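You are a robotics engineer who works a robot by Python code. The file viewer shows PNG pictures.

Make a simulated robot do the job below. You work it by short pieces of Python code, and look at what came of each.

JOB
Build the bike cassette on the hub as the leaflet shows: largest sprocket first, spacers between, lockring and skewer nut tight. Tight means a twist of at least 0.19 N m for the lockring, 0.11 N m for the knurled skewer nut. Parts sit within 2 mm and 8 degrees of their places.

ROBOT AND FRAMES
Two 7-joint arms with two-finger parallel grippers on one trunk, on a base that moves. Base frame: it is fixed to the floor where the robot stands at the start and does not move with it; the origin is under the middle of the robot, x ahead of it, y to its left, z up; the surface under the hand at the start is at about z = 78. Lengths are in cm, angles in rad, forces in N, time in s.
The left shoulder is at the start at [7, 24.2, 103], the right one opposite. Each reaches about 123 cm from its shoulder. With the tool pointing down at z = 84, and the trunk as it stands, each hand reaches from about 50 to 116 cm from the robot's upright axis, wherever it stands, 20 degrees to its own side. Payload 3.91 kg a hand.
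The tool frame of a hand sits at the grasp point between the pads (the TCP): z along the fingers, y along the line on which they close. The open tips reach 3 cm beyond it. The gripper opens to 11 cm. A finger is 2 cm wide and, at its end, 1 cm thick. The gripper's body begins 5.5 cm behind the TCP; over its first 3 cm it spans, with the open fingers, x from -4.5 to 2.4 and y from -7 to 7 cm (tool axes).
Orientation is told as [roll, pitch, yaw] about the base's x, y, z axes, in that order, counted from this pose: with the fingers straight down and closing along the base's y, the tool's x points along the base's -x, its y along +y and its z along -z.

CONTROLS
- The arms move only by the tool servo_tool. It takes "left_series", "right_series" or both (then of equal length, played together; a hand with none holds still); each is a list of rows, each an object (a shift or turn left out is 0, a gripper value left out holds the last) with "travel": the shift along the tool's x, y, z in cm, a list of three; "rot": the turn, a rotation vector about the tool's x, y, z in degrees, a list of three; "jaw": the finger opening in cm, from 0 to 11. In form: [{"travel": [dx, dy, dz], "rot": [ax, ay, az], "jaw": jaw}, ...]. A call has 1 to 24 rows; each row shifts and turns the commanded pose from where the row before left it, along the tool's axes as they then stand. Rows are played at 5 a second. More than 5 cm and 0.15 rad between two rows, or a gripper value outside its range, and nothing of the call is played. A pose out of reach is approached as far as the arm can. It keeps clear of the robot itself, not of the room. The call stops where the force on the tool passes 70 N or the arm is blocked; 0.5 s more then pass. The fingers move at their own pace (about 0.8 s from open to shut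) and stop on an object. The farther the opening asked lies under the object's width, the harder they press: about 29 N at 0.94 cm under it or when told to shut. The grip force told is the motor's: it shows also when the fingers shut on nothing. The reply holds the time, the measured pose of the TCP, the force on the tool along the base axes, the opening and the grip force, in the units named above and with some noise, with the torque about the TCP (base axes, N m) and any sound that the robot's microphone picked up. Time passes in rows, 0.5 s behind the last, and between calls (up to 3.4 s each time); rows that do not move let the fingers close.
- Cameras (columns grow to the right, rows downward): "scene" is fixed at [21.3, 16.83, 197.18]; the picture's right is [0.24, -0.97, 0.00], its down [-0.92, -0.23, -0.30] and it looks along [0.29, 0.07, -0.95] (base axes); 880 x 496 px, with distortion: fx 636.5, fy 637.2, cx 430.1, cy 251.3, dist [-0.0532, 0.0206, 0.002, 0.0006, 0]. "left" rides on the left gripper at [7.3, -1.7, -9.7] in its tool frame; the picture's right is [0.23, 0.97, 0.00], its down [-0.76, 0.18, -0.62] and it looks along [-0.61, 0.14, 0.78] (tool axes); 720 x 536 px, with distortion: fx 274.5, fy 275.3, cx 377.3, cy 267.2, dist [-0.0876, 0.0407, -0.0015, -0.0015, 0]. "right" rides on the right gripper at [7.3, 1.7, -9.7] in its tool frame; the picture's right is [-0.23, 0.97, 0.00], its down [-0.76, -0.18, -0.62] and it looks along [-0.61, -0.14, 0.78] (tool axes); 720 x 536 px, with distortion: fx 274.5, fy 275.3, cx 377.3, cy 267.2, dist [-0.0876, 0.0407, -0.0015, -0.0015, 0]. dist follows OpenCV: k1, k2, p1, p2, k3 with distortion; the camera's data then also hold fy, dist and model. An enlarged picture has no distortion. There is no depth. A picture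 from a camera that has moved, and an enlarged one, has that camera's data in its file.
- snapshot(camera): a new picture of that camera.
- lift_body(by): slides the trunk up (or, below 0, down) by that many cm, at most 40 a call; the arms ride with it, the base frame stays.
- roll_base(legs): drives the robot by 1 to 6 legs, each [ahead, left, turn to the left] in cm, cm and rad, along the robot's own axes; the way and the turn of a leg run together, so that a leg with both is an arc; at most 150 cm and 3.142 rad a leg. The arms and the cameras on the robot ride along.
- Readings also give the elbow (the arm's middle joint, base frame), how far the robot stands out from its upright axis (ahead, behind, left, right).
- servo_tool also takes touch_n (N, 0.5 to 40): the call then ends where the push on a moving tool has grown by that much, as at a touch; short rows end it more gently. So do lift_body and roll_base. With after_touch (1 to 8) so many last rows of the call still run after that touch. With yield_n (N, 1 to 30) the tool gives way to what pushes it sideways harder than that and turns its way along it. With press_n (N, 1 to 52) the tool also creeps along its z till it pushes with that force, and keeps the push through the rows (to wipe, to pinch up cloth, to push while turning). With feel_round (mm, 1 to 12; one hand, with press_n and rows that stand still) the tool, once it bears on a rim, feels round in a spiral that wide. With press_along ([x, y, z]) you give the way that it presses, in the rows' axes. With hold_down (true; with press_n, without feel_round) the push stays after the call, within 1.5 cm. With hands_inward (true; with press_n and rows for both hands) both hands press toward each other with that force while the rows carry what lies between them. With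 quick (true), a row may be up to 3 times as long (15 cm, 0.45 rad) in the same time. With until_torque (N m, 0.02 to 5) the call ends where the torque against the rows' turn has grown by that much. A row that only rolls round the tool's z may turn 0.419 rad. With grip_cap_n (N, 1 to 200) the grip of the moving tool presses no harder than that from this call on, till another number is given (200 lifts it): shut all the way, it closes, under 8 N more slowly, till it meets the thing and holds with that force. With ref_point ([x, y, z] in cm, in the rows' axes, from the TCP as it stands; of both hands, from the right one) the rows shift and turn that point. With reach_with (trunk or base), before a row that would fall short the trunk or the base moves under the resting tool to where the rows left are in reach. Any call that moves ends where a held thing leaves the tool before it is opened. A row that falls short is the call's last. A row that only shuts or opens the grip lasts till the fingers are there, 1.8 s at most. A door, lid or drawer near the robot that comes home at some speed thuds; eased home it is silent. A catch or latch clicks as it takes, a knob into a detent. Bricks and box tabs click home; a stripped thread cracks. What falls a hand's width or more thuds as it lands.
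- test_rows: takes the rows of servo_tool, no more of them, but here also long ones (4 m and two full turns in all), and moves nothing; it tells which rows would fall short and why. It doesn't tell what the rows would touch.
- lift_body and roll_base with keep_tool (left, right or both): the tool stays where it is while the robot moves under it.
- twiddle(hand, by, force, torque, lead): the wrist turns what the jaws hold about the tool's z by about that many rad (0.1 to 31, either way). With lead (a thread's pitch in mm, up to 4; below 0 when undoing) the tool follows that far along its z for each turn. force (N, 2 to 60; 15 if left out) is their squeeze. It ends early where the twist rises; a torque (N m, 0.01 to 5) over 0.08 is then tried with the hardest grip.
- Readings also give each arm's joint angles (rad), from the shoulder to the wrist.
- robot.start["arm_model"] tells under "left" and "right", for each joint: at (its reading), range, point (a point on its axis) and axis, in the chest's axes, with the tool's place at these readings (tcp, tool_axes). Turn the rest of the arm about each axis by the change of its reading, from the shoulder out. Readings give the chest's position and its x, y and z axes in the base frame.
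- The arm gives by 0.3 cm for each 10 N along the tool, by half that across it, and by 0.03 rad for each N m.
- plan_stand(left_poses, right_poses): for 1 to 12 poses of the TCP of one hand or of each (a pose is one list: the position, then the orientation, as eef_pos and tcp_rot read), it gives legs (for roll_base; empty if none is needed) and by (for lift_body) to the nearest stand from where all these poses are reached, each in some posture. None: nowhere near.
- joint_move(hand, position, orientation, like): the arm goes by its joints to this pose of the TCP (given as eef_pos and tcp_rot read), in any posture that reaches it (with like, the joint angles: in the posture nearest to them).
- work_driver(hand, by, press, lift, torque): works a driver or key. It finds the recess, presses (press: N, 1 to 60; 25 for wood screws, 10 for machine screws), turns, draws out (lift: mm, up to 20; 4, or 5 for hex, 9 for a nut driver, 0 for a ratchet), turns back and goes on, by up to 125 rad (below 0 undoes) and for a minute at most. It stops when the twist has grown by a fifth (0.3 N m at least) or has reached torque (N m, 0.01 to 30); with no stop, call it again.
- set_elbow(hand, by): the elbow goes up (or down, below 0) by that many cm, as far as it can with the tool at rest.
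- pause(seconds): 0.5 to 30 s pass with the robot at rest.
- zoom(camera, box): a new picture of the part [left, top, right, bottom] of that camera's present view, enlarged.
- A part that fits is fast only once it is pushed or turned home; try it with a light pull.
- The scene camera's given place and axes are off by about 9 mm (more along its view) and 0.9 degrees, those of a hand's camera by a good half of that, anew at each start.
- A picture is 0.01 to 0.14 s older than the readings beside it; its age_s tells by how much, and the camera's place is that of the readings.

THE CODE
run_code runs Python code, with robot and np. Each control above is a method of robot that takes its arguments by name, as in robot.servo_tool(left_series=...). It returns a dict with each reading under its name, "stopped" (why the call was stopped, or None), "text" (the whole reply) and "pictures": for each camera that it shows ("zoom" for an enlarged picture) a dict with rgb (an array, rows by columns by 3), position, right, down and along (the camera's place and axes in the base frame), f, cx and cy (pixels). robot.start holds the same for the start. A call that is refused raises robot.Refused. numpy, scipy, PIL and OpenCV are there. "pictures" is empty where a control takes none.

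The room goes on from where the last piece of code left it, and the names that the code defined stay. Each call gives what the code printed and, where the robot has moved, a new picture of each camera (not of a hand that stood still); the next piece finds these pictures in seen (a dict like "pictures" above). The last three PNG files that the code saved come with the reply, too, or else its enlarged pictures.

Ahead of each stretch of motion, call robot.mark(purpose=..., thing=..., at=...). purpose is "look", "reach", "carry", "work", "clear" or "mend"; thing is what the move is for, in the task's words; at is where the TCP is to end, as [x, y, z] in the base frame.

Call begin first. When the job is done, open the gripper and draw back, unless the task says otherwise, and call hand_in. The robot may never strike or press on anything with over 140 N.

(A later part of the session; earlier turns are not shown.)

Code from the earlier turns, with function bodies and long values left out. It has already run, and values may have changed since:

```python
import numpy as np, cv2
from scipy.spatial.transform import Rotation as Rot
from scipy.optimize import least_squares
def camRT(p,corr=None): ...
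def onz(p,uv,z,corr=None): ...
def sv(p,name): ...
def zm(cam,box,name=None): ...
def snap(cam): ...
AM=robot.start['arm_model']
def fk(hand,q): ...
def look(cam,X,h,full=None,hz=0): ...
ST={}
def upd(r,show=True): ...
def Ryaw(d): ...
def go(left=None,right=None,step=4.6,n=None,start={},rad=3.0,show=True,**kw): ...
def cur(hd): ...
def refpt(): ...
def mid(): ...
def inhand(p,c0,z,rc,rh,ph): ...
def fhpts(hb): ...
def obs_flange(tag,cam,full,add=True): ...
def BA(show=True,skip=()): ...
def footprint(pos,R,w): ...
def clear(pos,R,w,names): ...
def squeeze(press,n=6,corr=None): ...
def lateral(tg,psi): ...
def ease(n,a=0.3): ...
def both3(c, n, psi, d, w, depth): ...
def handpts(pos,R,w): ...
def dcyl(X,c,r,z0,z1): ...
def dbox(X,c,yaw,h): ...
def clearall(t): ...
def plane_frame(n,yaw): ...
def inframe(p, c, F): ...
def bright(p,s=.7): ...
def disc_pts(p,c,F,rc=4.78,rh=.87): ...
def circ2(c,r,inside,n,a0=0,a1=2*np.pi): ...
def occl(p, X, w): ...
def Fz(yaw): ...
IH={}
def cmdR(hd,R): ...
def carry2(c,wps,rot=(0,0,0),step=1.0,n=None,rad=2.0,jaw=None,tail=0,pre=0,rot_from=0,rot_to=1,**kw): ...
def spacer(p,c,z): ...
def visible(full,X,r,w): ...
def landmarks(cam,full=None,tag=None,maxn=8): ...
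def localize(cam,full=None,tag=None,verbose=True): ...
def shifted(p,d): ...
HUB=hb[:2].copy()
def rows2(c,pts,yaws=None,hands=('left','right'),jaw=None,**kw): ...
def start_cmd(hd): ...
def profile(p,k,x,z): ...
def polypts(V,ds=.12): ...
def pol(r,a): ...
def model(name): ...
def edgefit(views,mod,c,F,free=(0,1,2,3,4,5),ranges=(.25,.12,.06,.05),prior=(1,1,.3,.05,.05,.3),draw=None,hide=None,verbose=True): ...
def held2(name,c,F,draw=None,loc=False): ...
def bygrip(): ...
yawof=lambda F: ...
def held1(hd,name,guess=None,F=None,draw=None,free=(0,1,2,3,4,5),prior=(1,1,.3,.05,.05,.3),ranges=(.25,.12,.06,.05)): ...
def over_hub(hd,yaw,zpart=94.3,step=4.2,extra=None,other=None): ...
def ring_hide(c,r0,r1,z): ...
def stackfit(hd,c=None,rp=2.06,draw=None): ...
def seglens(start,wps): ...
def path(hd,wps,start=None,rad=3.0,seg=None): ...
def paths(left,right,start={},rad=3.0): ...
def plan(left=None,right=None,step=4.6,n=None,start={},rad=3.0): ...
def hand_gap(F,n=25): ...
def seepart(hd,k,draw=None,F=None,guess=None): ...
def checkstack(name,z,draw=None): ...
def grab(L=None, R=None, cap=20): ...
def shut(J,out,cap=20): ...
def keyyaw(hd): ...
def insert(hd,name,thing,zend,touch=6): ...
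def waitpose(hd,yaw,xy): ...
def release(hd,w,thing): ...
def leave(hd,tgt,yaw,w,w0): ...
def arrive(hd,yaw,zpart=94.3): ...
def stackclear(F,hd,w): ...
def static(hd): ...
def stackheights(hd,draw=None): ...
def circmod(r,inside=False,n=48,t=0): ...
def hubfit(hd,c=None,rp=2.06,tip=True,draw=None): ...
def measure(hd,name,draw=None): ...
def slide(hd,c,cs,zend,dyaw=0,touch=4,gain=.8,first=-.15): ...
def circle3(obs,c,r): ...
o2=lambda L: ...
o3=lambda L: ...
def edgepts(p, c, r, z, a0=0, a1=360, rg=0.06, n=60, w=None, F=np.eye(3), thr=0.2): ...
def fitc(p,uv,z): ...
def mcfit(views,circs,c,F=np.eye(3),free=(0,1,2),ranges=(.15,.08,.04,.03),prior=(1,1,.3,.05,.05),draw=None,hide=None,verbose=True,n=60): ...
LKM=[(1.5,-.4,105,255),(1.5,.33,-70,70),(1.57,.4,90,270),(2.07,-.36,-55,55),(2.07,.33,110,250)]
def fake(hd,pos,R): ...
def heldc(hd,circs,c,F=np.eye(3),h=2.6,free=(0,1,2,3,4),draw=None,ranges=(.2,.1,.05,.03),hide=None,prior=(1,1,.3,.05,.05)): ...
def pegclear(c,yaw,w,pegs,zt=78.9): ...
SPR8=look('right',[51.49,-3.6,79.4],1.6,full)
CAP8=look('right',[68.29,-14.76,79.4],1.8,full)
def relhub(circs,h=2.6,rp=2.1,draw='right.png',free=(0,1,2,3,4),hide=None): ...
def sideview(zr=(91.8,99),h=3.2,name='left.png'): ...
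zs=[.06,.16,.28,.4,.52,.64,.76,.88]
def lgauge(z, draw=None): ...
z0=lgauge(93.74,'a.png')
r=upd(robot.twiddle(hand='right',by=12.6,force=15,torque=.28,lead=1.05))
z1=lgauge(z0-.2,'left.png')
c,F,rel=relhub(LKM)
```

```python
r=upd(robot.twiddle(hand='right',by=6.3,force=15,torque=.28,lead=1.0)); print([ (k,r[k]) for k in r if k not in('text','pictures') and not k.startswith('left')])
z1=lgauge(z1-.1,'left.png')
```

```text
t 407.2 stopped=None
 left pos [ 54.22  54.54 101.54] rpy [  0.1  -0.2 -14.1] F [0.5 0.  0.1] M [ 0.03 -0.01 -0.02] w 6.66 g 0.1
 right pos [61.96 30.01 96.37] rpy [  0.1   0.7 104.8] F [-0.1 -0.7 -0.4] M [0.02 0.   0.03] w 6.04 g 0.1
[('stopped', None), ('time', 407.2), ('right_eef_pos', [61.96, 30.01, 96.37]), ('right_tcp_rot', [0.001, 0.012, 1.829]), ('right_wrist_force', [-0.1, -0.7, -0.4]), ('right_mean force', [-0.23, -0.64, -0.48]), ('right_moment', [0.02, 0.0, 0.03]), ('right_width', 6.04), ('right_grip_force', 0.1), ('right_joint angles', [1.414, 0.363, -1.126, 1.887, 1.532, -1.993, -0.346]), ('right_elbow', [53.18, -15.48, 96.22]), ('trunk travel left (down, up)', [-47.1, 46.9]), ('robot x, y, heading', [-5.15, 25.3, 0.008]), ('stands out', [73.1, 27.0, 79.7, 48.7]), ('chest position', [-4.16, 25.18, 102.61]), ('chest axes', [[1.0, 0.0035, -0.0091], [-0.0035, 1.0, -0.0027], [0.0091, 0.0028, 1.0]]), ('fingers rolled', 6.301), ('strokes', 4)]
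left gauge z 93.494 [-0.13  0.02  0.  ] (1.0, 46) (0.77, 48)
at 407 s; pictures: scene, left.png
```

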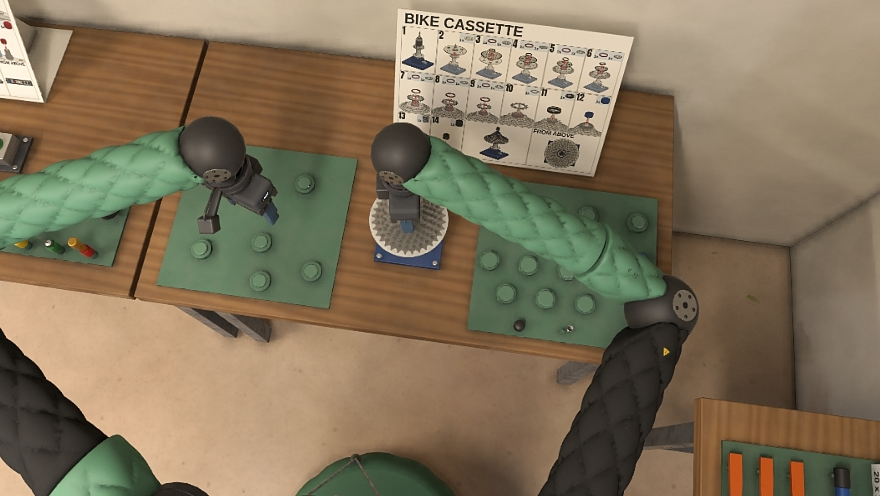

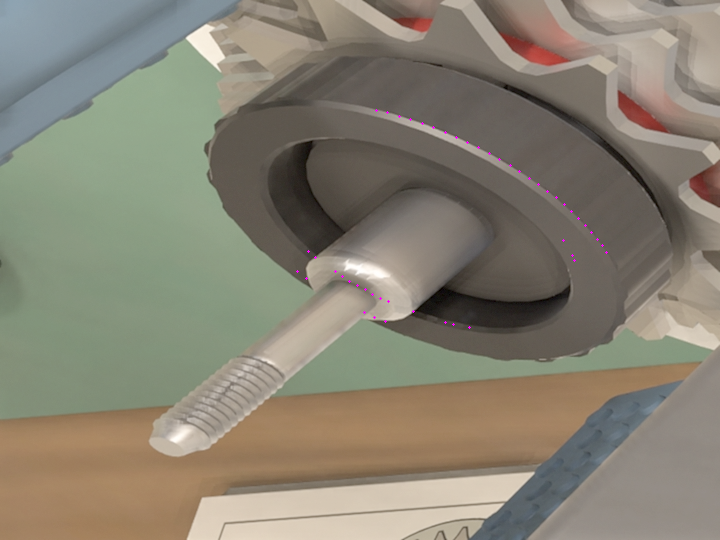

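```python
c,F,rel=relhub(LKM,free=(0,1,2))
r=upd(robot.twiddle(hand='right',by=18.5,force=15,torque=.28,lead=1.1)); print(r['text'][r['text'].find('right_eef'):])
z1=lgauge(z1-.2,'left.png'); c,F,rel=relhub(LKM,free=(0,1,2))
```

```text
fit [62.173 29.959 93.388] tilt [ 0.1 -1.2] (0.77, 69) ['0.002(12)', '-0.001(22)', '-0.013(11)', '0.017(8)', '-0.003(16)']
   in tool [ 0.021 -0.064  2.93 ] tilt [1.8 0.3]
  stack offset [ 0.167 -0.084 -0.079] spread [0.021 0.004 0.011] 3
  tip offset [ 0.148 -0.108 -0.079] (1.0, 48)
REL [-0.004  0.066 93.466] tilt [ 0.1 -1.2]
t 452.5 stopped=the twist at the wrist rose to the torque asked for
 left pos [ 54.22  54.54 101.54] rpy [  0.1  -0.2 -14.1] F [-0.5  0.2 -0.5] M [0.04 0.01 0.  ] w 6.66 g 0.0
 right pos [62.05 30.   96.33] rpy [  0.6   1.1 112.2] F [ 0.5 -1.1 -0.2] M [-0.02  0.04  0.02] w 6.02 g 0.1
right_eef_pos: [62.05, 30.0, 96.33]
right_tcp_rot: [0.011, 0.02, 1.958]
right_wrist_force: [0.5, -1.1, -0.2]
right_mean force: [-0.5, -0.17, 0.29]
right_moment: [-0.02, 0.04, 0.02]
right_width: 6.02
right_grip_force: 0.1
right_joint angles: [1.414, 0.361, -1.126, 1.883, 1.532, -2.004, -0.475]
right_elbow: [53.26, -15.13, 96.24]
trunk travel left (down, up): [-47.1, 46.9]
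robot x, y, heading: [-5.15, 25.3, 0.008]
stands out: [73.3, 27.0, 79.7, 48.6]
chest position: [-4.16, 25.18, 102.61]
chest axes: [[1.0, 0.0035, -0.0092], [-0.0035, 1.0, -0.0027], [0.0091, 0.0028, 1.0]]
fingers rolled: 6.859
strokes: 6
stopped: the twist at the wrist rose to the torque asked for
left gauge z 93.264 [-0.12  0.    0.  ] (1.0, 46) (0.76, 50)
fit [62.099 30.019 93.38 ] tilt [ 0.6 -0.5] (0.92, 74) ['0.005(8)', '-0.006(12)', '-0.004(23)', '0.005(15)', '0.008(16)']
   in tool [-0.069 -0.045  2.974] tilt [1.8 0.3]
  stack offset [ 0.077  0.02  -0.026] spread [0.018 0.006 0.012] 3
  tip offset [ 0.081 -0.002 -0.026] (1.0, 48)
REL [ 0.     0.02  93.406] tilt [ 0.6 -0.5]
at 453 s; pictures: scene, right, left.png, right.png
```

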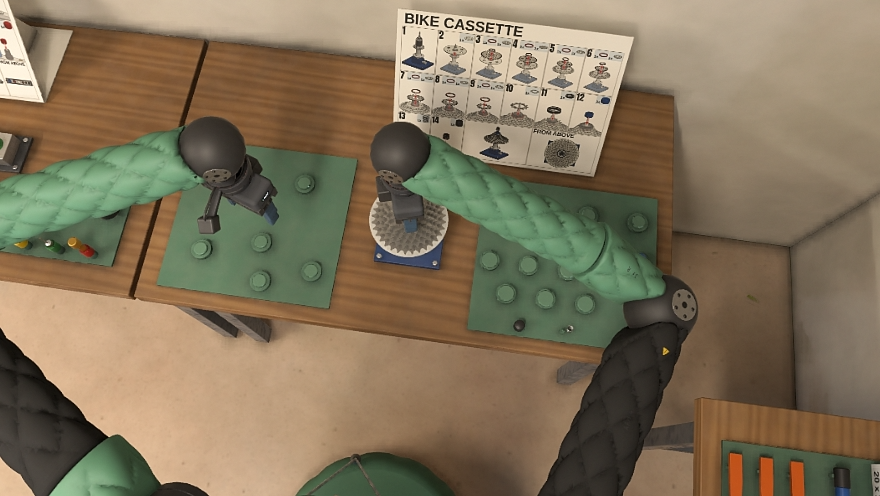

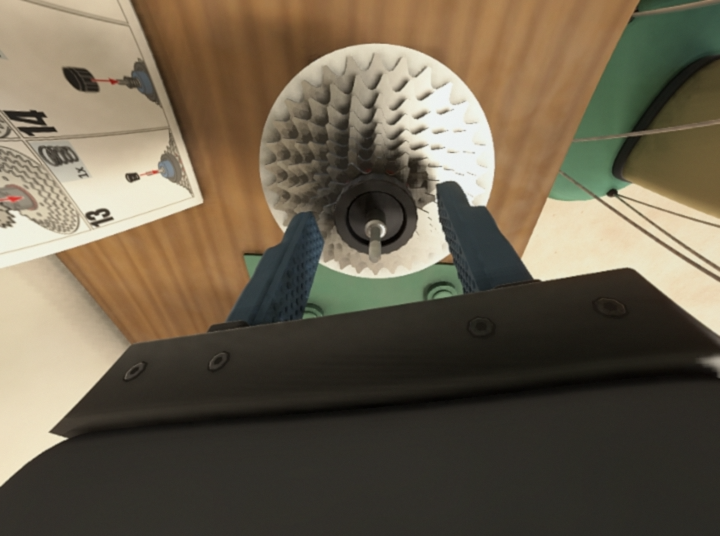

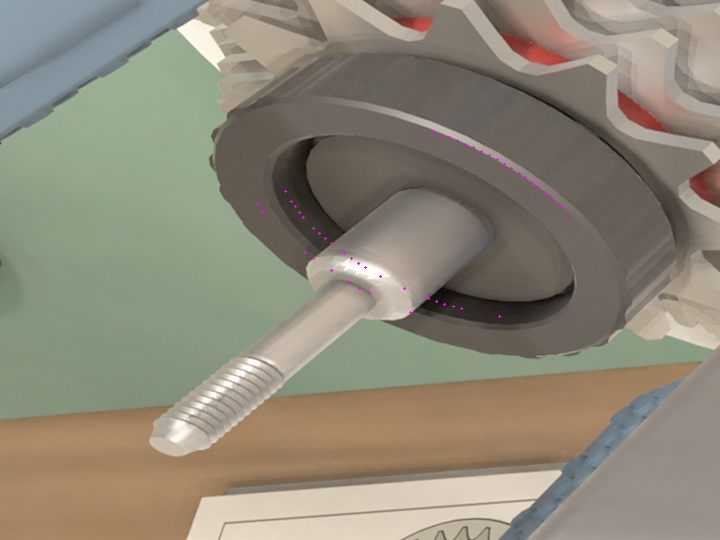

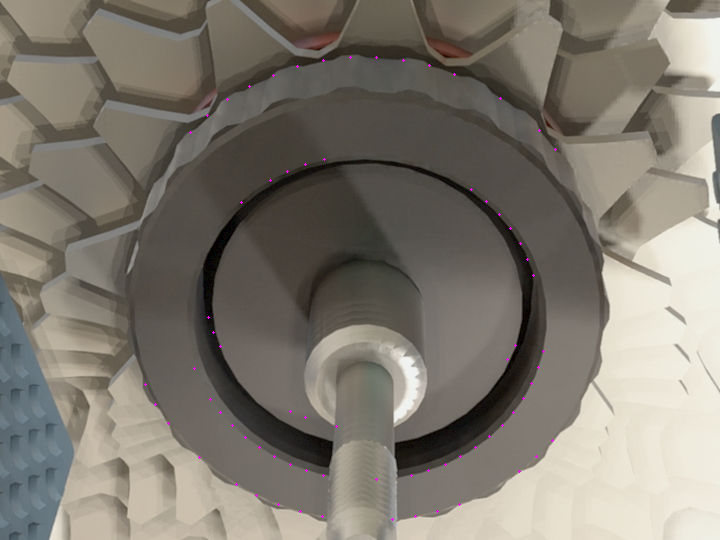

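```python
z1=lgauge(93.43,'a.png')
q=look('left',[HUB[0]-1.0,HUB[1]+1.7,93.0],1.3,hz=.4); sv((255*(q['rgb']/255.)**.55).astype(np.uint8),'b.png')
sv(np.hstack([(255*(x['rgb'][:,90:630]/255.)**.6).astype(np.uint8) for x in(CAP8,SPR8)]),'c.png')
```

```text
left gauge z 93.430 [-0.12  0.    0.  ] (1.0, 46) (0.68, 50)
at 453 s; pictures: a.png, b.png, c.png
```

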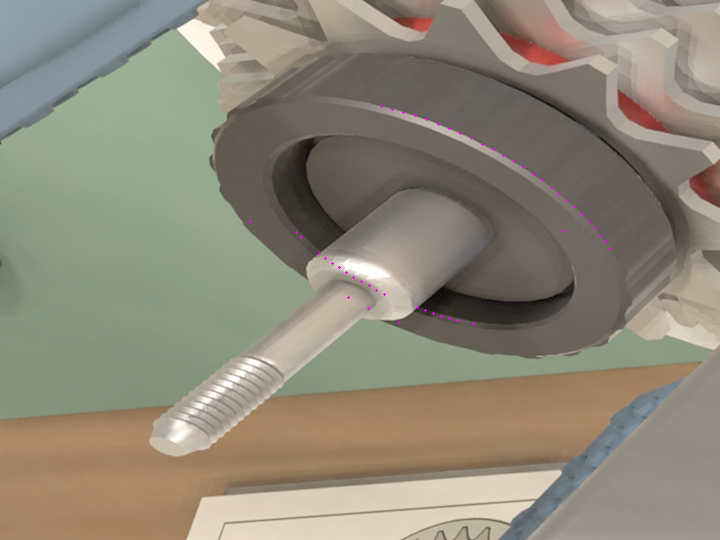

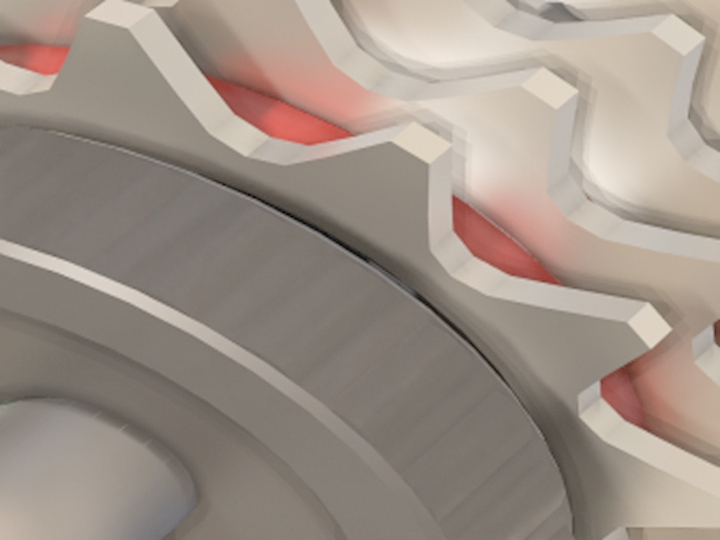

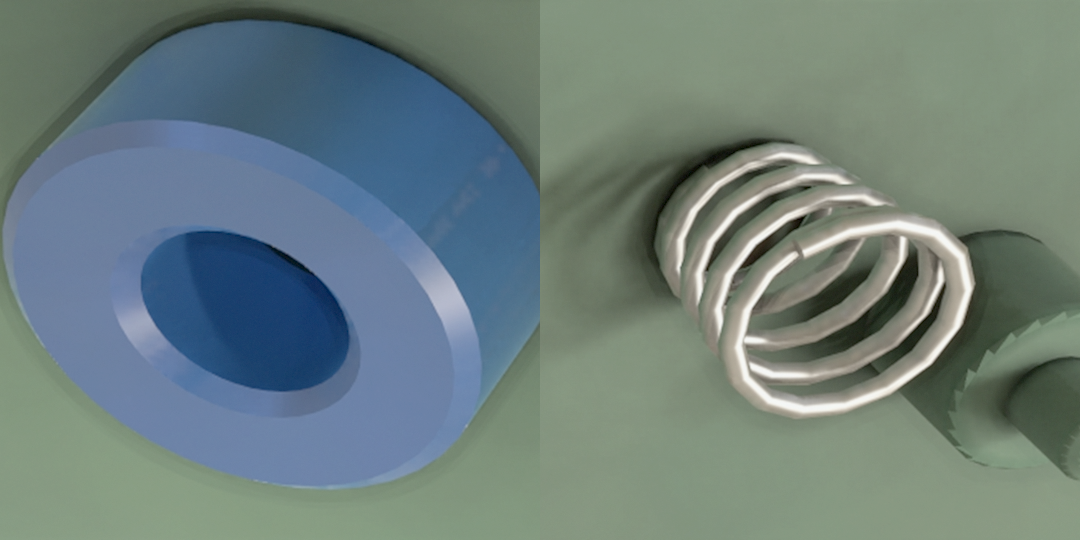

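```python
print(robot.start['arm_model']['right'])
full=snap('scene')
for u in((697,400),(880,420),(700,490),(670,370),(135,298)): print(u,onz(full,np.array(u,float),78))
a=zm('scene',[660,370,880,496]); sv(a['rgb'],'a.png')
```

```text
{'at': [1.42297, 0.65153, -1.04126, 1.6797, 1.4858, -2.01341, 0.97564], 'range': [[-1.15192, 2.96706], [-0.40143, 2.56563], [-2.56563, 2.56563], [0.03491, 2.51327], [-2.86234, 2.86234], [-2.00713, 2.00713], [-3.00197, 3.00197]], 'point': [[6.12, -15.82, 0.09], [6.12, -24.48, 0.07], [18.9, -34.31, -1.74], [50.89, -54.72, -4.38], [62.01, -44.74, 2.38], [78.97, -19.38, 17.27], [79.05, -19.36, 11.77]], 'axis': [[0.0, -1.0, -0.0022], [-0.139, 0.0022, -0.9903], [0.7875, -0.6061, -0.1118], [-0.1834, -0.4037, 0.8963], [0.4994, 0.7471, 0.4387], [0.8281, -0.5604, 0.0118], [0.0162, 0.003, -0.9999]], 'slides': [False, False, False, False, False, False, False], 'tcp': [79.27, -19.32, -1.72], 'tool_axes': [[-0.9999, -0.0002, -0.0163], [-0.0002, 1.0, 0.003], [0.0162, 0.003, -0.9999]]}
(697, 400) [ 44.252 -29.256  78.   ]
(880, 420) [ 48.568 -63.296  78.   ]
(700, 490) [ 28.655 -31.605  78.   ]
(670, 370) [ 48.587 -23.632  78.   ]
(135, 298) [37.692 79.323 78.   ]
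at 453 s; pictures: a.png
```

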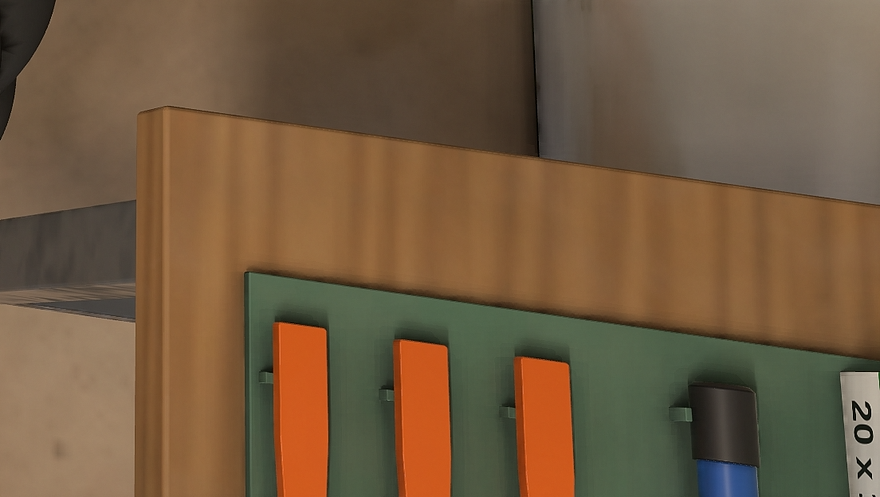

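```python
def simarm(hd,wps,pull=0):
    q=np.array(ST[hd+'_joint angles']); A=np.array(ST['chest axes']); ch=np.array(ST['chest position']); rg=np.array(AM[hd]['range']); f,L,_=path(hd,wps); out=[]
    for u in np.linspace(0,L,25)[1:]:
        p,R,_=f(u); q0=q+pull*(np.array(AM[hd]['at'])-q)
        def res(x):
            t,Rr,_=fk(hd,x); return np.r_[t@A+ch-p,30*Rot.from_matrix(A.T@Rr@R.T).as_rotvec(),.3*(x-q0)]
        q=least_squares(res,np.clip(q,rg[:,0]+.002,rg[:,1]-.002),bounds=(rg[:,0],rg[:,1])).x; out.append(np.r_[fk(hd,q)[2][3]@A+ch,q])
    return np.array(out)
Rw=leave('right',[68.29,-14.76],112,4.6,6.0)
for pull in(0,.3): print(simarm('right',Rw,pull)[3::4].round(2))
print(robot.test_rows(**plan(right=Rw))['text'])
```

```text
[[ 52.63 -18.57  99.88   1.48   0.43  -1.12   1.86   1.61  -2.01  -0.53]
 [ 48.73 -26.57  98.84   1.45   0.59  -1.09   1.91   1.61  -2.01  -0.65]
 [ 43.83 -33.52  98.16   1.42   0.75  -1.06   1.93   1.6   -2.    -0.79]
 [ 38.48 -39.13  97.94   1.39   0.89  -1.03   1.9    1.59  -1.98  -0.96]
 [ 33.73 -42.81  96.37   1.31   1.    -1.04   1.89   1.53  -1.91  -1.1 ]
 [ 29.79 -45.08  94.25   1.21   1.07  -1.08   1.86   1.46  -1.79  -1.21]]
[[ 52.63 -18.57  99.88   1.48   0.43  -1.12   1.86   1.61  -2.01  -0.53]
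 [ 48.73 -26.56  98.81   1.45   0.59  -1.09   1.91   1.61  -2.01  -0.65]
 [ 43.91 -33.37  97.79   1.41   0.74  -1.05   1.93   1.6   -2.01  -0.79]
 [ 38.73 -38.77  96.96   1.36   0.88  -1.     1.9    1.57  -2.    -0.96]
 [ 33.86 -42.62  95.72   1.29   0.99  -1.01   1.89   1.52  -1.92  -1.1 ]
 [ 29.78 -45.12  94.44   1.22   1.07  -1.09   1.86   1.46  -1.78  -1.21]]
every row is in reach
at 453 s; pictures: scene
```

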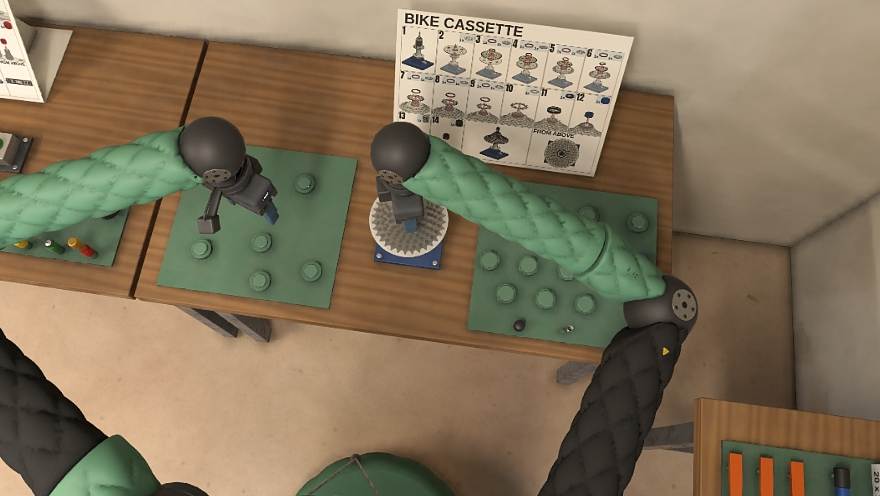

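```python
robot.mark(purpose='clear',thing='lockring',at=[62.0,30.0,96.3])
r=upd(robot.set_elbow(hand='right',by=14)); print(r['right_elbow'],r['right_joint angles'])
Rw=leave('right',[68.29,-14.76],112,4.8,6.0); Rw[-1]=([68.29,-14.76,84.8],Rw[-1][1],4.8)
print(simarm('right',Rw)[3::4,:3].round(1))
robot.mark(purpose='reach',thing='blue cap',at=[68.3,-14.8,84.8])
r=go(right=Rw); print(r['right_elbow'],r['right_joint angles'])
CAP9=look('right',[68.29,-14.76,79.3],1.9); sv((255*(CAP9['rgb']/255.)**.6).astype(np.uint8),'a.png')
```

```text
t 454.0 stopped=None
 left pos [ 54.24  54.52 101.52] rpy [  0.1  -0.2 -14.1] F [ 0.3  0.  -0.2] M [-0.02 -0.01  0.04] w 6.66 g 0.1
 right pos [62.07 29.96 96.31] rpy [  0.6   1.1 112.1] F [-0.9  0.  -0.2] M [ 0.   -0.03  0.01] w 6.02 g 0.0
[52.11, -18.66, 108.9] [1.684, 0.435, -1.445, 1.881, 1.714, -1.724, -0.49]
[[ 50.8 -21.7 110.5]
 [ 46.6 -29.5 109. ]
 [ 41.5 -36.1 107.7]
 [ 36.2 -41.3 106.5]
 [ 32.2 -44.3 104.1]
 [ 29.3 -46.1 101.4]]
rows 18
t 458.7 stopped=None
 left pos [ 53.99  54.26 101.51] rpy [  0.2  -0.2 -14.1] F [-0.4  0.5 -1. ] M [-0.01 -0.02 -0.01] w 6.66 g 0.0
 right pos [ 68.39 -14.7   84.87] rpy [ -0.1   0.1 112.1] F [-0.2  1.4  0.1] M [-0.04  0.02 -0.06] w 4.79 g 0.1
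[28.88, -46.08, 101.44] [1.511, 1.122, -1.461, 1.885, 1.553, -1.625, -1.194]
at 459 s; pictures: scene, right, a.png
```

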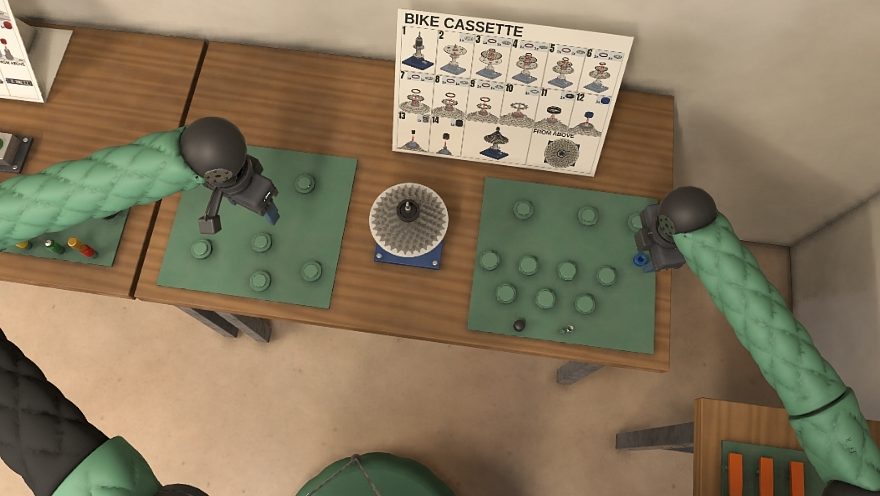

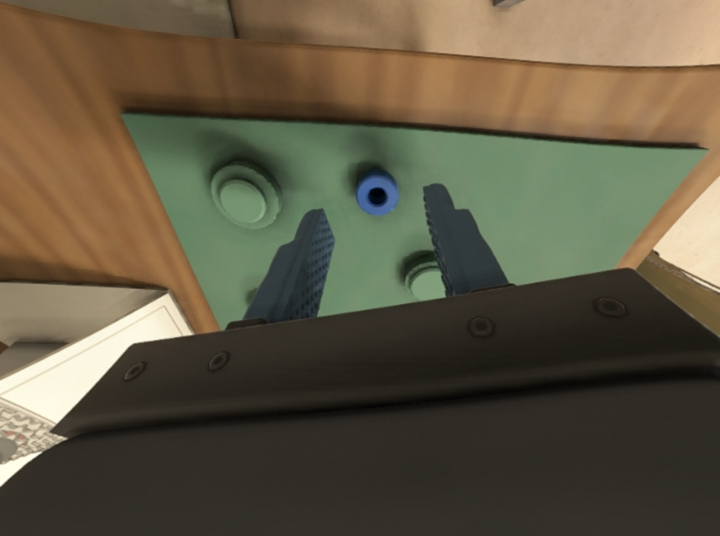

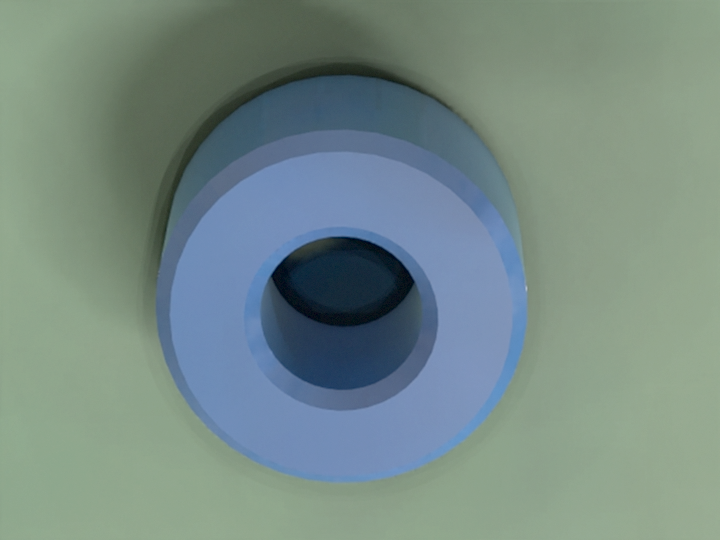

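```python
p=CAP9
to=[(171,305),(512,305),(342,152),(342,476),(215,200),(470,200),(220,425),(465,425)]
ti=[(245,318),(438,318),(342,227),(342,410),(272,254),(411,254),(273,384),(410,384)]
bi=[(262,312),(421,312),(342,237),(342,389),(285,259),(399,259),(285,367),(399,367)]
ch=[(157,300),(527,300),(342,130),(342,483),(208,182),(476,182)]
bo=[(342,75),(260,95),(424,95),(200,148),(484,148)]
bb=[(342,326),(300,313),(384,313),(275,283),(412,283)]
for z in(79.8,79.9,80.0): print(z,fitc(p,to,z),fitc(p,ti,z))
for z in(79.7,79.8,79.9): print(z,fitc(p,bi,z),fitc(p,ch,z))
for z in(78.7,78.8,78.9): print(z,fitc(p,bo,z),fitc(p,bb,z))
print(camRT(p)[1])
```

```text
79.8 (array([ 68.405, -14.756,   1.111]), np.float64(0.0077)) (array([ 68.404, -14.747,   0.629]), np.float64(0.0025))
79.9 (array([ 68.41 , -14.8  ,   1.103]), np.float64(0.0077)) (array([ 68.41 , -14.791,   0.625]), np.float64(0.0025))
80.0 (array([ 68.415, -14.844,   1.096]), np.float64(0.0076)) (array([ 68.415, -14.835,   0.621]), np.float64(0.0024))
79.7 (array([ 68.404, -14.746,   0.523]), np.float64(0.0023)) (array([ 68.401, -14.747,   1.213]), np.float64(0.0051))
79.8 (array([ 68.409, -14.789,   0.52 ]), np.float64(0.0023)) (array([ 68.406, -14.79 ,   1.205]), np.float64(0.0051))
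79.9 (array([ 68.414, -14.833,   0.516]), np.float64(0.0022)) (array([ 68.411, -14.834,   1.197]), np.float64(0.0051))
78.7 (array([ 68.422, -14.792,   1.167]), np.float64(0.0006)) (array([ 68.411, -14.736,   0.513]), np.float64(0.0031))
78.8 (array([ 68.427, -14.833,   1.16 ]), np.float64(0.0006)) (array([ 68.416, -14.777,   0.51 ]), np.float64(0.003))
78.9 (array([ 68.431, -14.874,   1.152]), np.float64(0.0006)) (array([ 68.421, -14.818,   0.507]), np.float64(0.003))
[ 69.158 -21.178  94.407]
at 459 s; pictures: none, as the robot has not moved
```

```python
CPM=[(1.1,.6,0,360),(.62,.6,60,300),(.52,.5,0,360),(1.2,.5,-70,70),(1.2,-.5,-60,60)]
c,F=heldc('right',CPM,[68.41,-14.79,79.3],h=1.8,free=(0,1,2),ranges=(.05,.04,.03)); t=IH['right'][0]
def descend(t,zt,g=.9,fr=(.25,.3,.27,.18)):
    return upd(robot.servo_tool(right_series=[{'travel':[g*t[0]*(i<2)/2,g*t[1]*(i<2)/2,(t[2]-zt)*f]} for i,f in enumerate(fr)],touch_n=4))
robot.mark(purpose='reach',thing='blue cap',at=[68.4,-14.8,82.3])
r=descend(t,2.97)
c,F=heldc('right',CPM,c,h=1.8,free=(0,1,2),ranges=(.25,.12,.05,.03),draw='a.png'); t=IH['right'][0]
if abs(t[0])<.2 and abs(t[1])<.22 and abs(t[2]-2.95)<.14 and mcfit.q[0]>.8 and mcfit.q[1]>120:
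    r=upd(robot.servo_tool(right_series=[{'jaw':1.3},{'travel':[0,0,0]}],grip_cap_n=28))
    c,F=heldc('right',CPM,c,h=1.8,ranges=(.25,.12,.05,.03),draw='right.png')
else: print('NOT CLOSED')
```

```text
fit [ 68.416 -14.815  79.355] tilt [0. 0.] (1.0, 198) ['-0.000(55)', '0.003(40)', '0.000(60)', '-0.000(23)', '-0.000(20)']
   in tool [0.076 0.033 5.606] tilt [ 0.  -0.2]
t 460.1 stopped=None
 left pos [ 54.    54.26 101.5 ] rpy [  0.2  -0.2 -14.1] F [ 0.1 -0.5 -0.4] M [ 0.04 -0.01 -0.03] w 6.66 g 0.0
 right pos [ 68.31 -14.92  82.15] rpy [ -0.1   0.1 112.1] F [-0.3 -0.1 -0.1] M [0.01 0.04 0.  ] w 4.79 g 0.0
fit [ 68.46  -14.794  79.261] tilt [0. 0.] (0.98, 191) ['-0.000(48)', '0.002(40)', '-0.000(60)', '0.000(23)', '0.001(20)']
   in tool [-0.021 -0.043  2.878] tilt [ 0.  -0.1]
t 461.1 stopped=None
 left pos [ 54.    54.26 101.51] rpy [  0.2  -0.2 -14.1] F [0.  0.  0.8] M [ 0.02 -0.01  0.  ] w 6.66 g 0.0
 right pos [ 68.29 -14.88  82.19] rpy [ -0.1   0.1 112.1] F [-0.6  1.4  0.3] M [-0.03 -0.03  0.  ] w 2.25 g 27.7
fit [ 68.409 -14.814  79.303] tilt [-0.2 -0. ] (0.98, 164) ['-0.001(30)', '0.001(40)', '0.000(60)', '-0.001(18)', '-0.000(16)']
   in tool [ 0.031 -0.001  2.88 ] tilt [-0.1  0.1]
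at 461 s; pictures: scene, right, a.png, right.png
```

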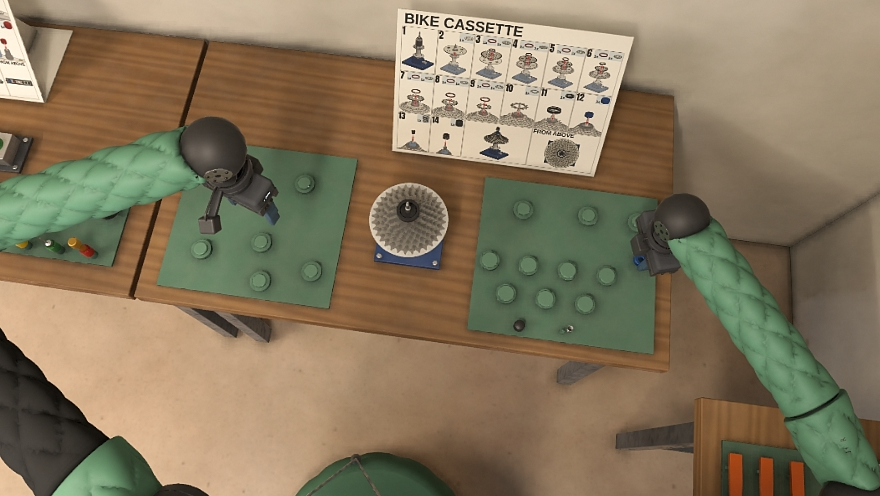

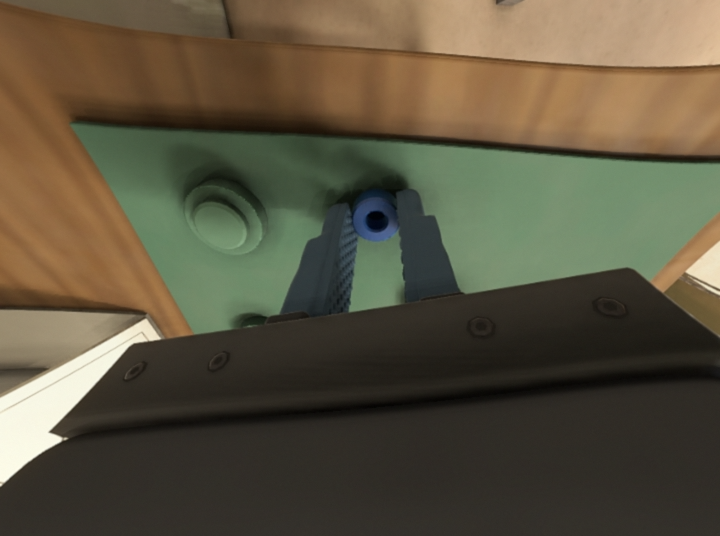

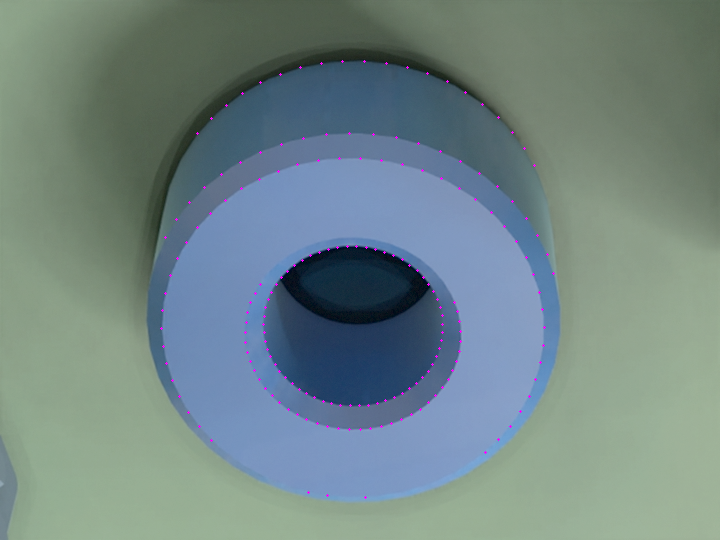

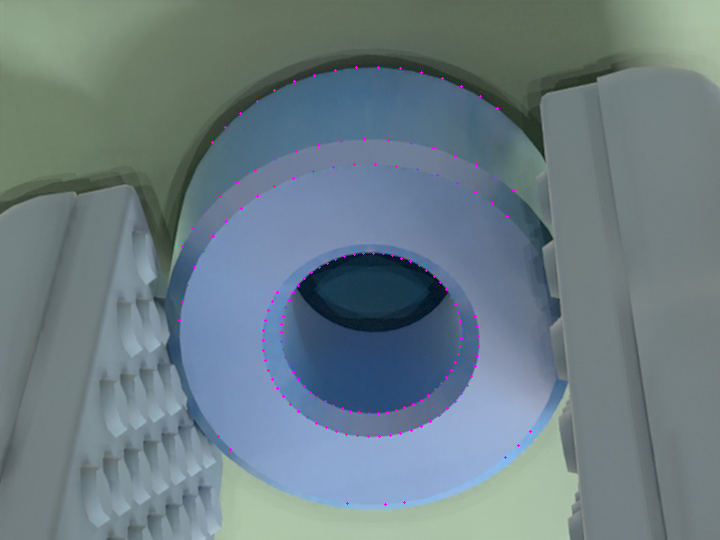

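```python
def to_tip(yaw,zpart,lift=3.5):
    pos,R=cur('right'); Rt=Ryaw(yaw); off=Rt@IH['right'][0]; u=pos[:2]-HUB; u/=np.linalg.norm(u)
    return [(pos+[0,0,lift],R),(np.r_[HUB+u*8,zpart+1.5]-off,Rt),(np.r_[HUB+u*1.2,zpart+1.5]-off,Rt),(np.r_[HUB,zpart]-off,Rt)]
Rw=to_tip(112,98.7); F_=paths(None,Rw,rad=2.5); print(stackclear(F_,'right',2.3))
robot.mark(purpose='carry',thing='blue cap',at=[62.0,30.0,101.6])
r=go(right=Rw,rad=2.5,step=4.2)
pos,R=cur('right'); c,F=heldc('right',CPM,pos+R@IH['right'][0],R@IH['right'][1],h=1.8,ranges=(.06,.04,.03),draw='right.png')
d=hubfit('right',c,1.3,tip=False); print('REL',c-d-np.r_[HUB,0]); q=sideview((93.5,100.5),2.6)
```

```text
8.9
rows 18
t 465.8 stopped=None
 left pos [ 54.06  54.48 101.53] rpy [  0.1  -0.2 -14.1] F [ 0.  -0.6 -0.5] M [-0.04  0.02 -0.01] w 6.66 g 0.1
 right pos [ 61.83  29.95 101.45] rpy [ -0.1  -0.1 112.1] F [0.4 0.2 0.6] M [-0.02  0.   -0.01] w 2.29 g 28.3
fit [61.908 30.084 98.748] tilt [-0.2 -0.4] (0.99, 168) ['-0.002(33)', '0.001(40)', '0.006(60)', '-0.002(18)', '-0.002(17)']
   in tool [0.022 0.002 2.9  ] tilt [0.1 0.2]
  stack offset [0.032 0.047 0.024] spread [0.018 0.007 0.019] 3
REL [-0.143  0.047 98.724]
at 466 s; pictures: scene, right, right.png, left.png
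```

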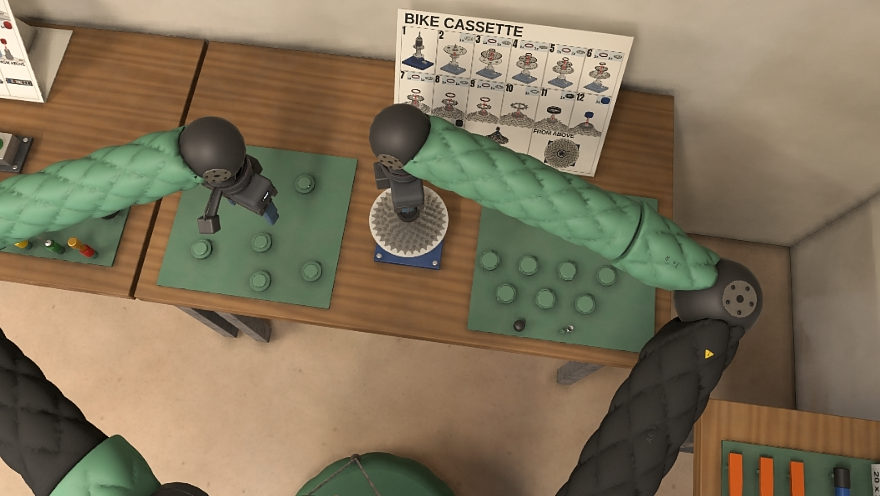

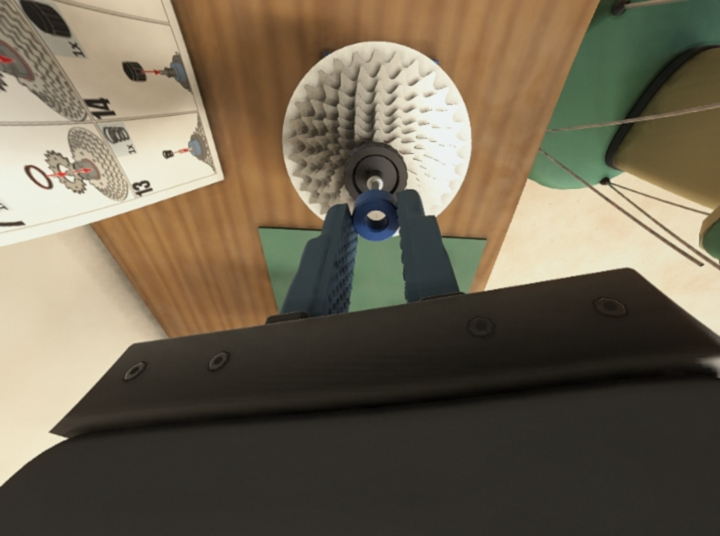

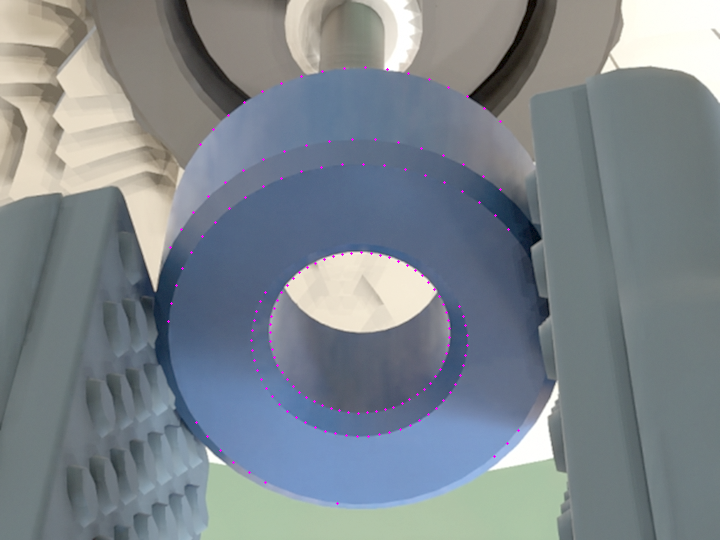

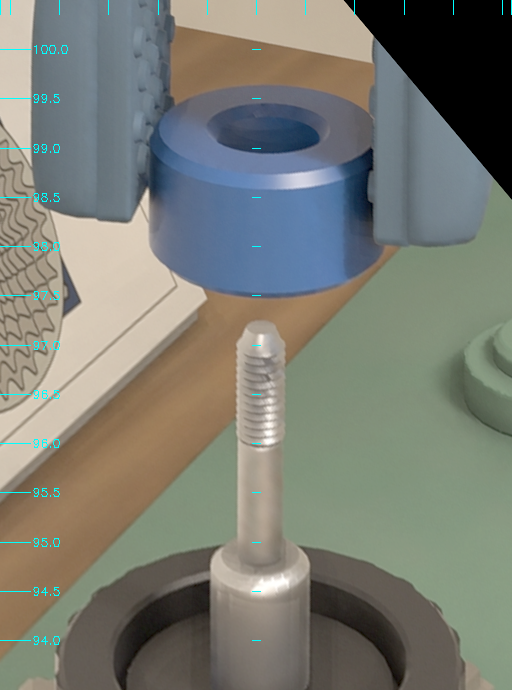

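```python
rel=c-d-np.r_[HUB,0]
zs=[98.45,98.0,97.5,97.0,96.5,96.05,95.75,95.5,95.3,95.1,94.9,94.7,94.5,94.35,94.2,94.08,93.98]
robot.mark(purpose='carry',thing='blue cap',at=[62.0,30.0,97.0])
r=rows2(c,[c-np.r_[.85*rel[:2],rel[2]-z] for z in zs],hands=('right',),touch_n=6)
c,F,rel=relhub(CPM,h=1.8,rp=1.3); q=sideview((92.3,97.6),2.6)
```

```text
t 469.6 stopped=stopped in row 17 (right hand): the force on the tool changed by as much as was asked; the commanded pose now lies on the row's line, as far along as the tool got
 left pos [ 54.07  54.49 101.52] rpy [  0.1  -0.2 -14.1] F [-0.4  0.4 -0.6] M [-0.04 -0.02 -0.01] w 6.66 g 0.0
 right pos [61.89 30.02 97.28] rpy [ -0.1  -0.1 112.1] F [1.  0.6 0.9] M [-0.01  0.    0.02] w 2.29 g 28.1
['right [62.17 29.95 97.27] rpy [ -0.08  -0.23 111.98]']
fit [62.181 29.93  94.393] tilt [-0.2 -0.2] (0.96, 168) ['-0.002(38)', '0.002(39)', '0.002(56)', '0.001(18)', '-0.000(17)']
   in tool [0.032 0.005 2.879] tilt [-0.1  0.2]
  stack offset [ 0.162 -0.009  0.024] spread [0.019 0.005 0.018] 3
  tip offset [ 0.152 -0.044  0.024] (1.0, 48)
REL [ 0.004 -0.033 94.368] tilt [-0.2 -0.2]
at 470 s; pictures: scene, right, right.png, left.png
```

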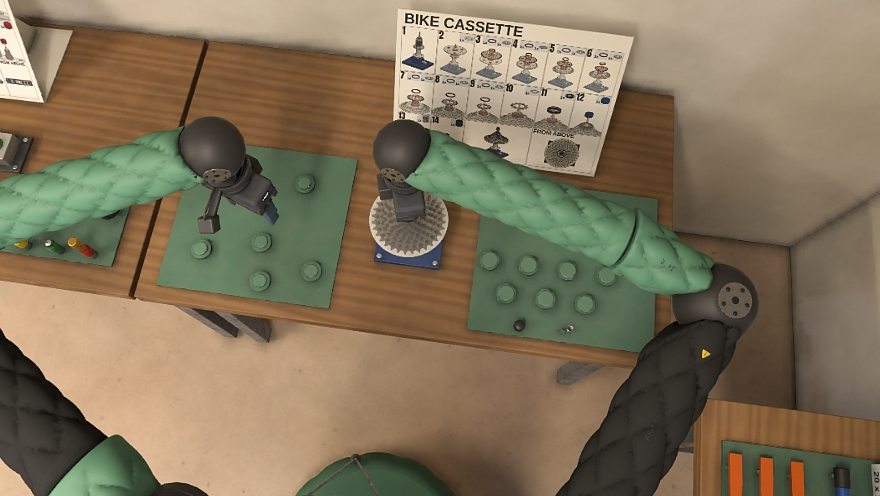

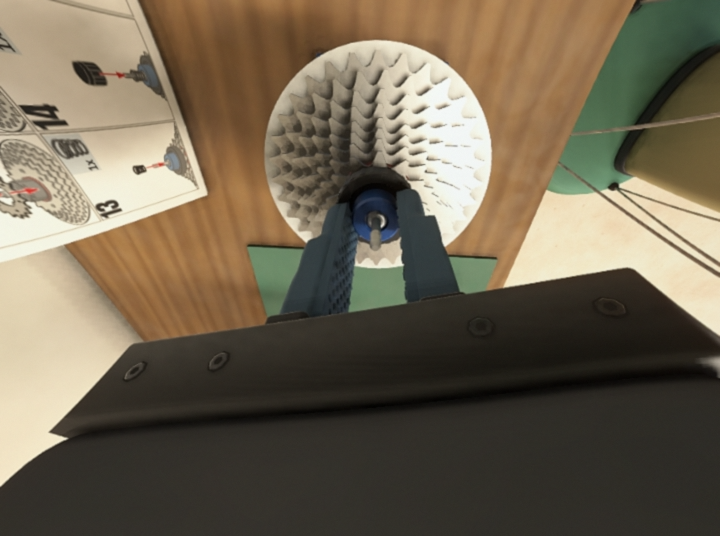

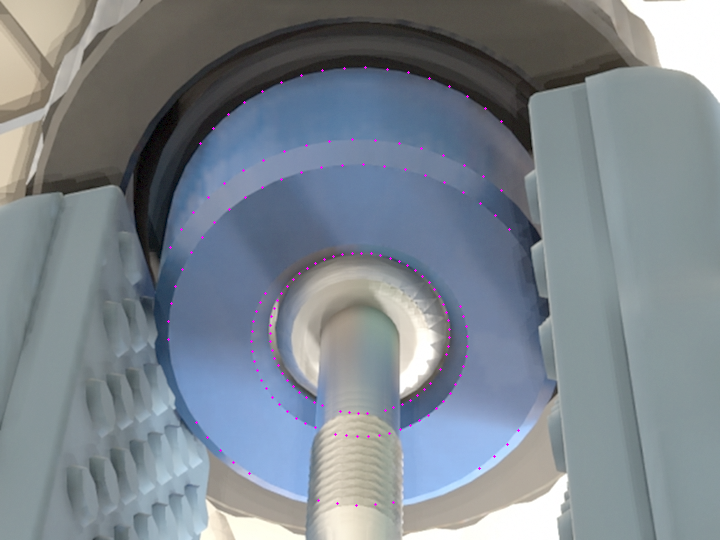

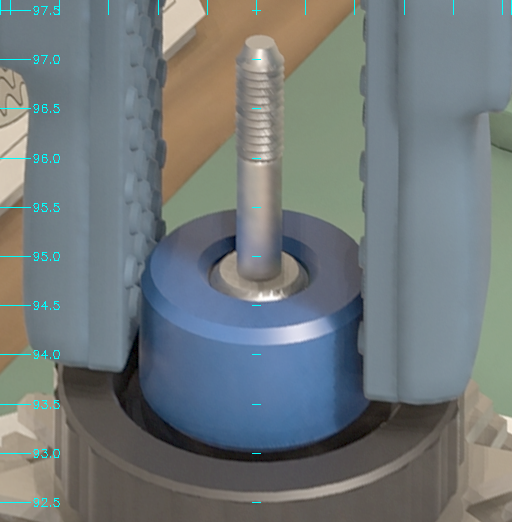

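```python
robot.mark(purpose='work',thing='blue cap',at=[62.0,30.0,97.0])
r=upd(robot.servo_tool(right_series=[{'travel':[0,0,0]}]*6,press_n=22)); print(r['text'][r['text'].find('right_eef'):])
c,F,rel=relhub(CPM,h=1.8,rp=1.3); q=sideview((92.3,97.6),2.6)
```

```text
t 471.0 stopped=None
 left pos [ 54.03  54.48 101.53] rpy [  0.1  -0.3 -14.1] F [-0.2  0.7  0.3] M [ 0.01 -0.02 -0.01] w 6.66 g 0.2
 right pos [61.87 29.97 96.96] rpy [ -0.3  -0.1 112.1] F [ 2.8  2.3 20. ] M [-0.05 -0.02  0.01] w 2.29 g 28.3
right_eef_pos: [61.87, 29.97, 96.96]
right_tcp_rot: [-0.006, -0.001, 1.957]
right_wrist_force: [2.8, 2.3, 20.0]
right_mean force: [1.89, 1.22, 15.05]
right_moment: [-0.05, -0.02, 0.01]
right_width: 2.29
right_grip_force: 28.3
right_joint angles: [1.672, 0.442, -1.424, 1.885, 1.707, -1.714, -0.494]
right_elbow: [52.09, -18.86, 108.19]
right joints allow a turn about the tool's z of: [3.491, -2.443]
trunk travel left (down, up): [-47.3, 46.7]
robot x, y, heading: [-5.15, 25.3, 0.008]
stands out: [73.2, 27.0, 79.7, 51.6]
chest position: [-4.41, 25.19, 102.62]
chest axes: [[1.0, 0.0036, -0.0078], [-0.0036, 1.0, -0.0026], [0.0078, 0.0026, 1.0]]
heard: snap
fit [62.075 29.935 94.026] tilt [ 0.1 -3.3] (0.77, 135) ['0.005(29)', '-0.004(31)', '0.000(43)', '-0.000(16)', '-0.007(16)']
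   in tool [-0.014  0.022  2.915] tilt [2.8 0.8]
  stack offset [ 0.103 -0.037  0.035] spread [0.018 0.005 0.011] 3
  tip offset [ 0.087 -0.078  0.035] (1.0, 48)
REL [-0.04   0.003 93.991] tilt [ 0.1 -3.3]
at 471 s; pictures: scene, right, right.png, left.png
```

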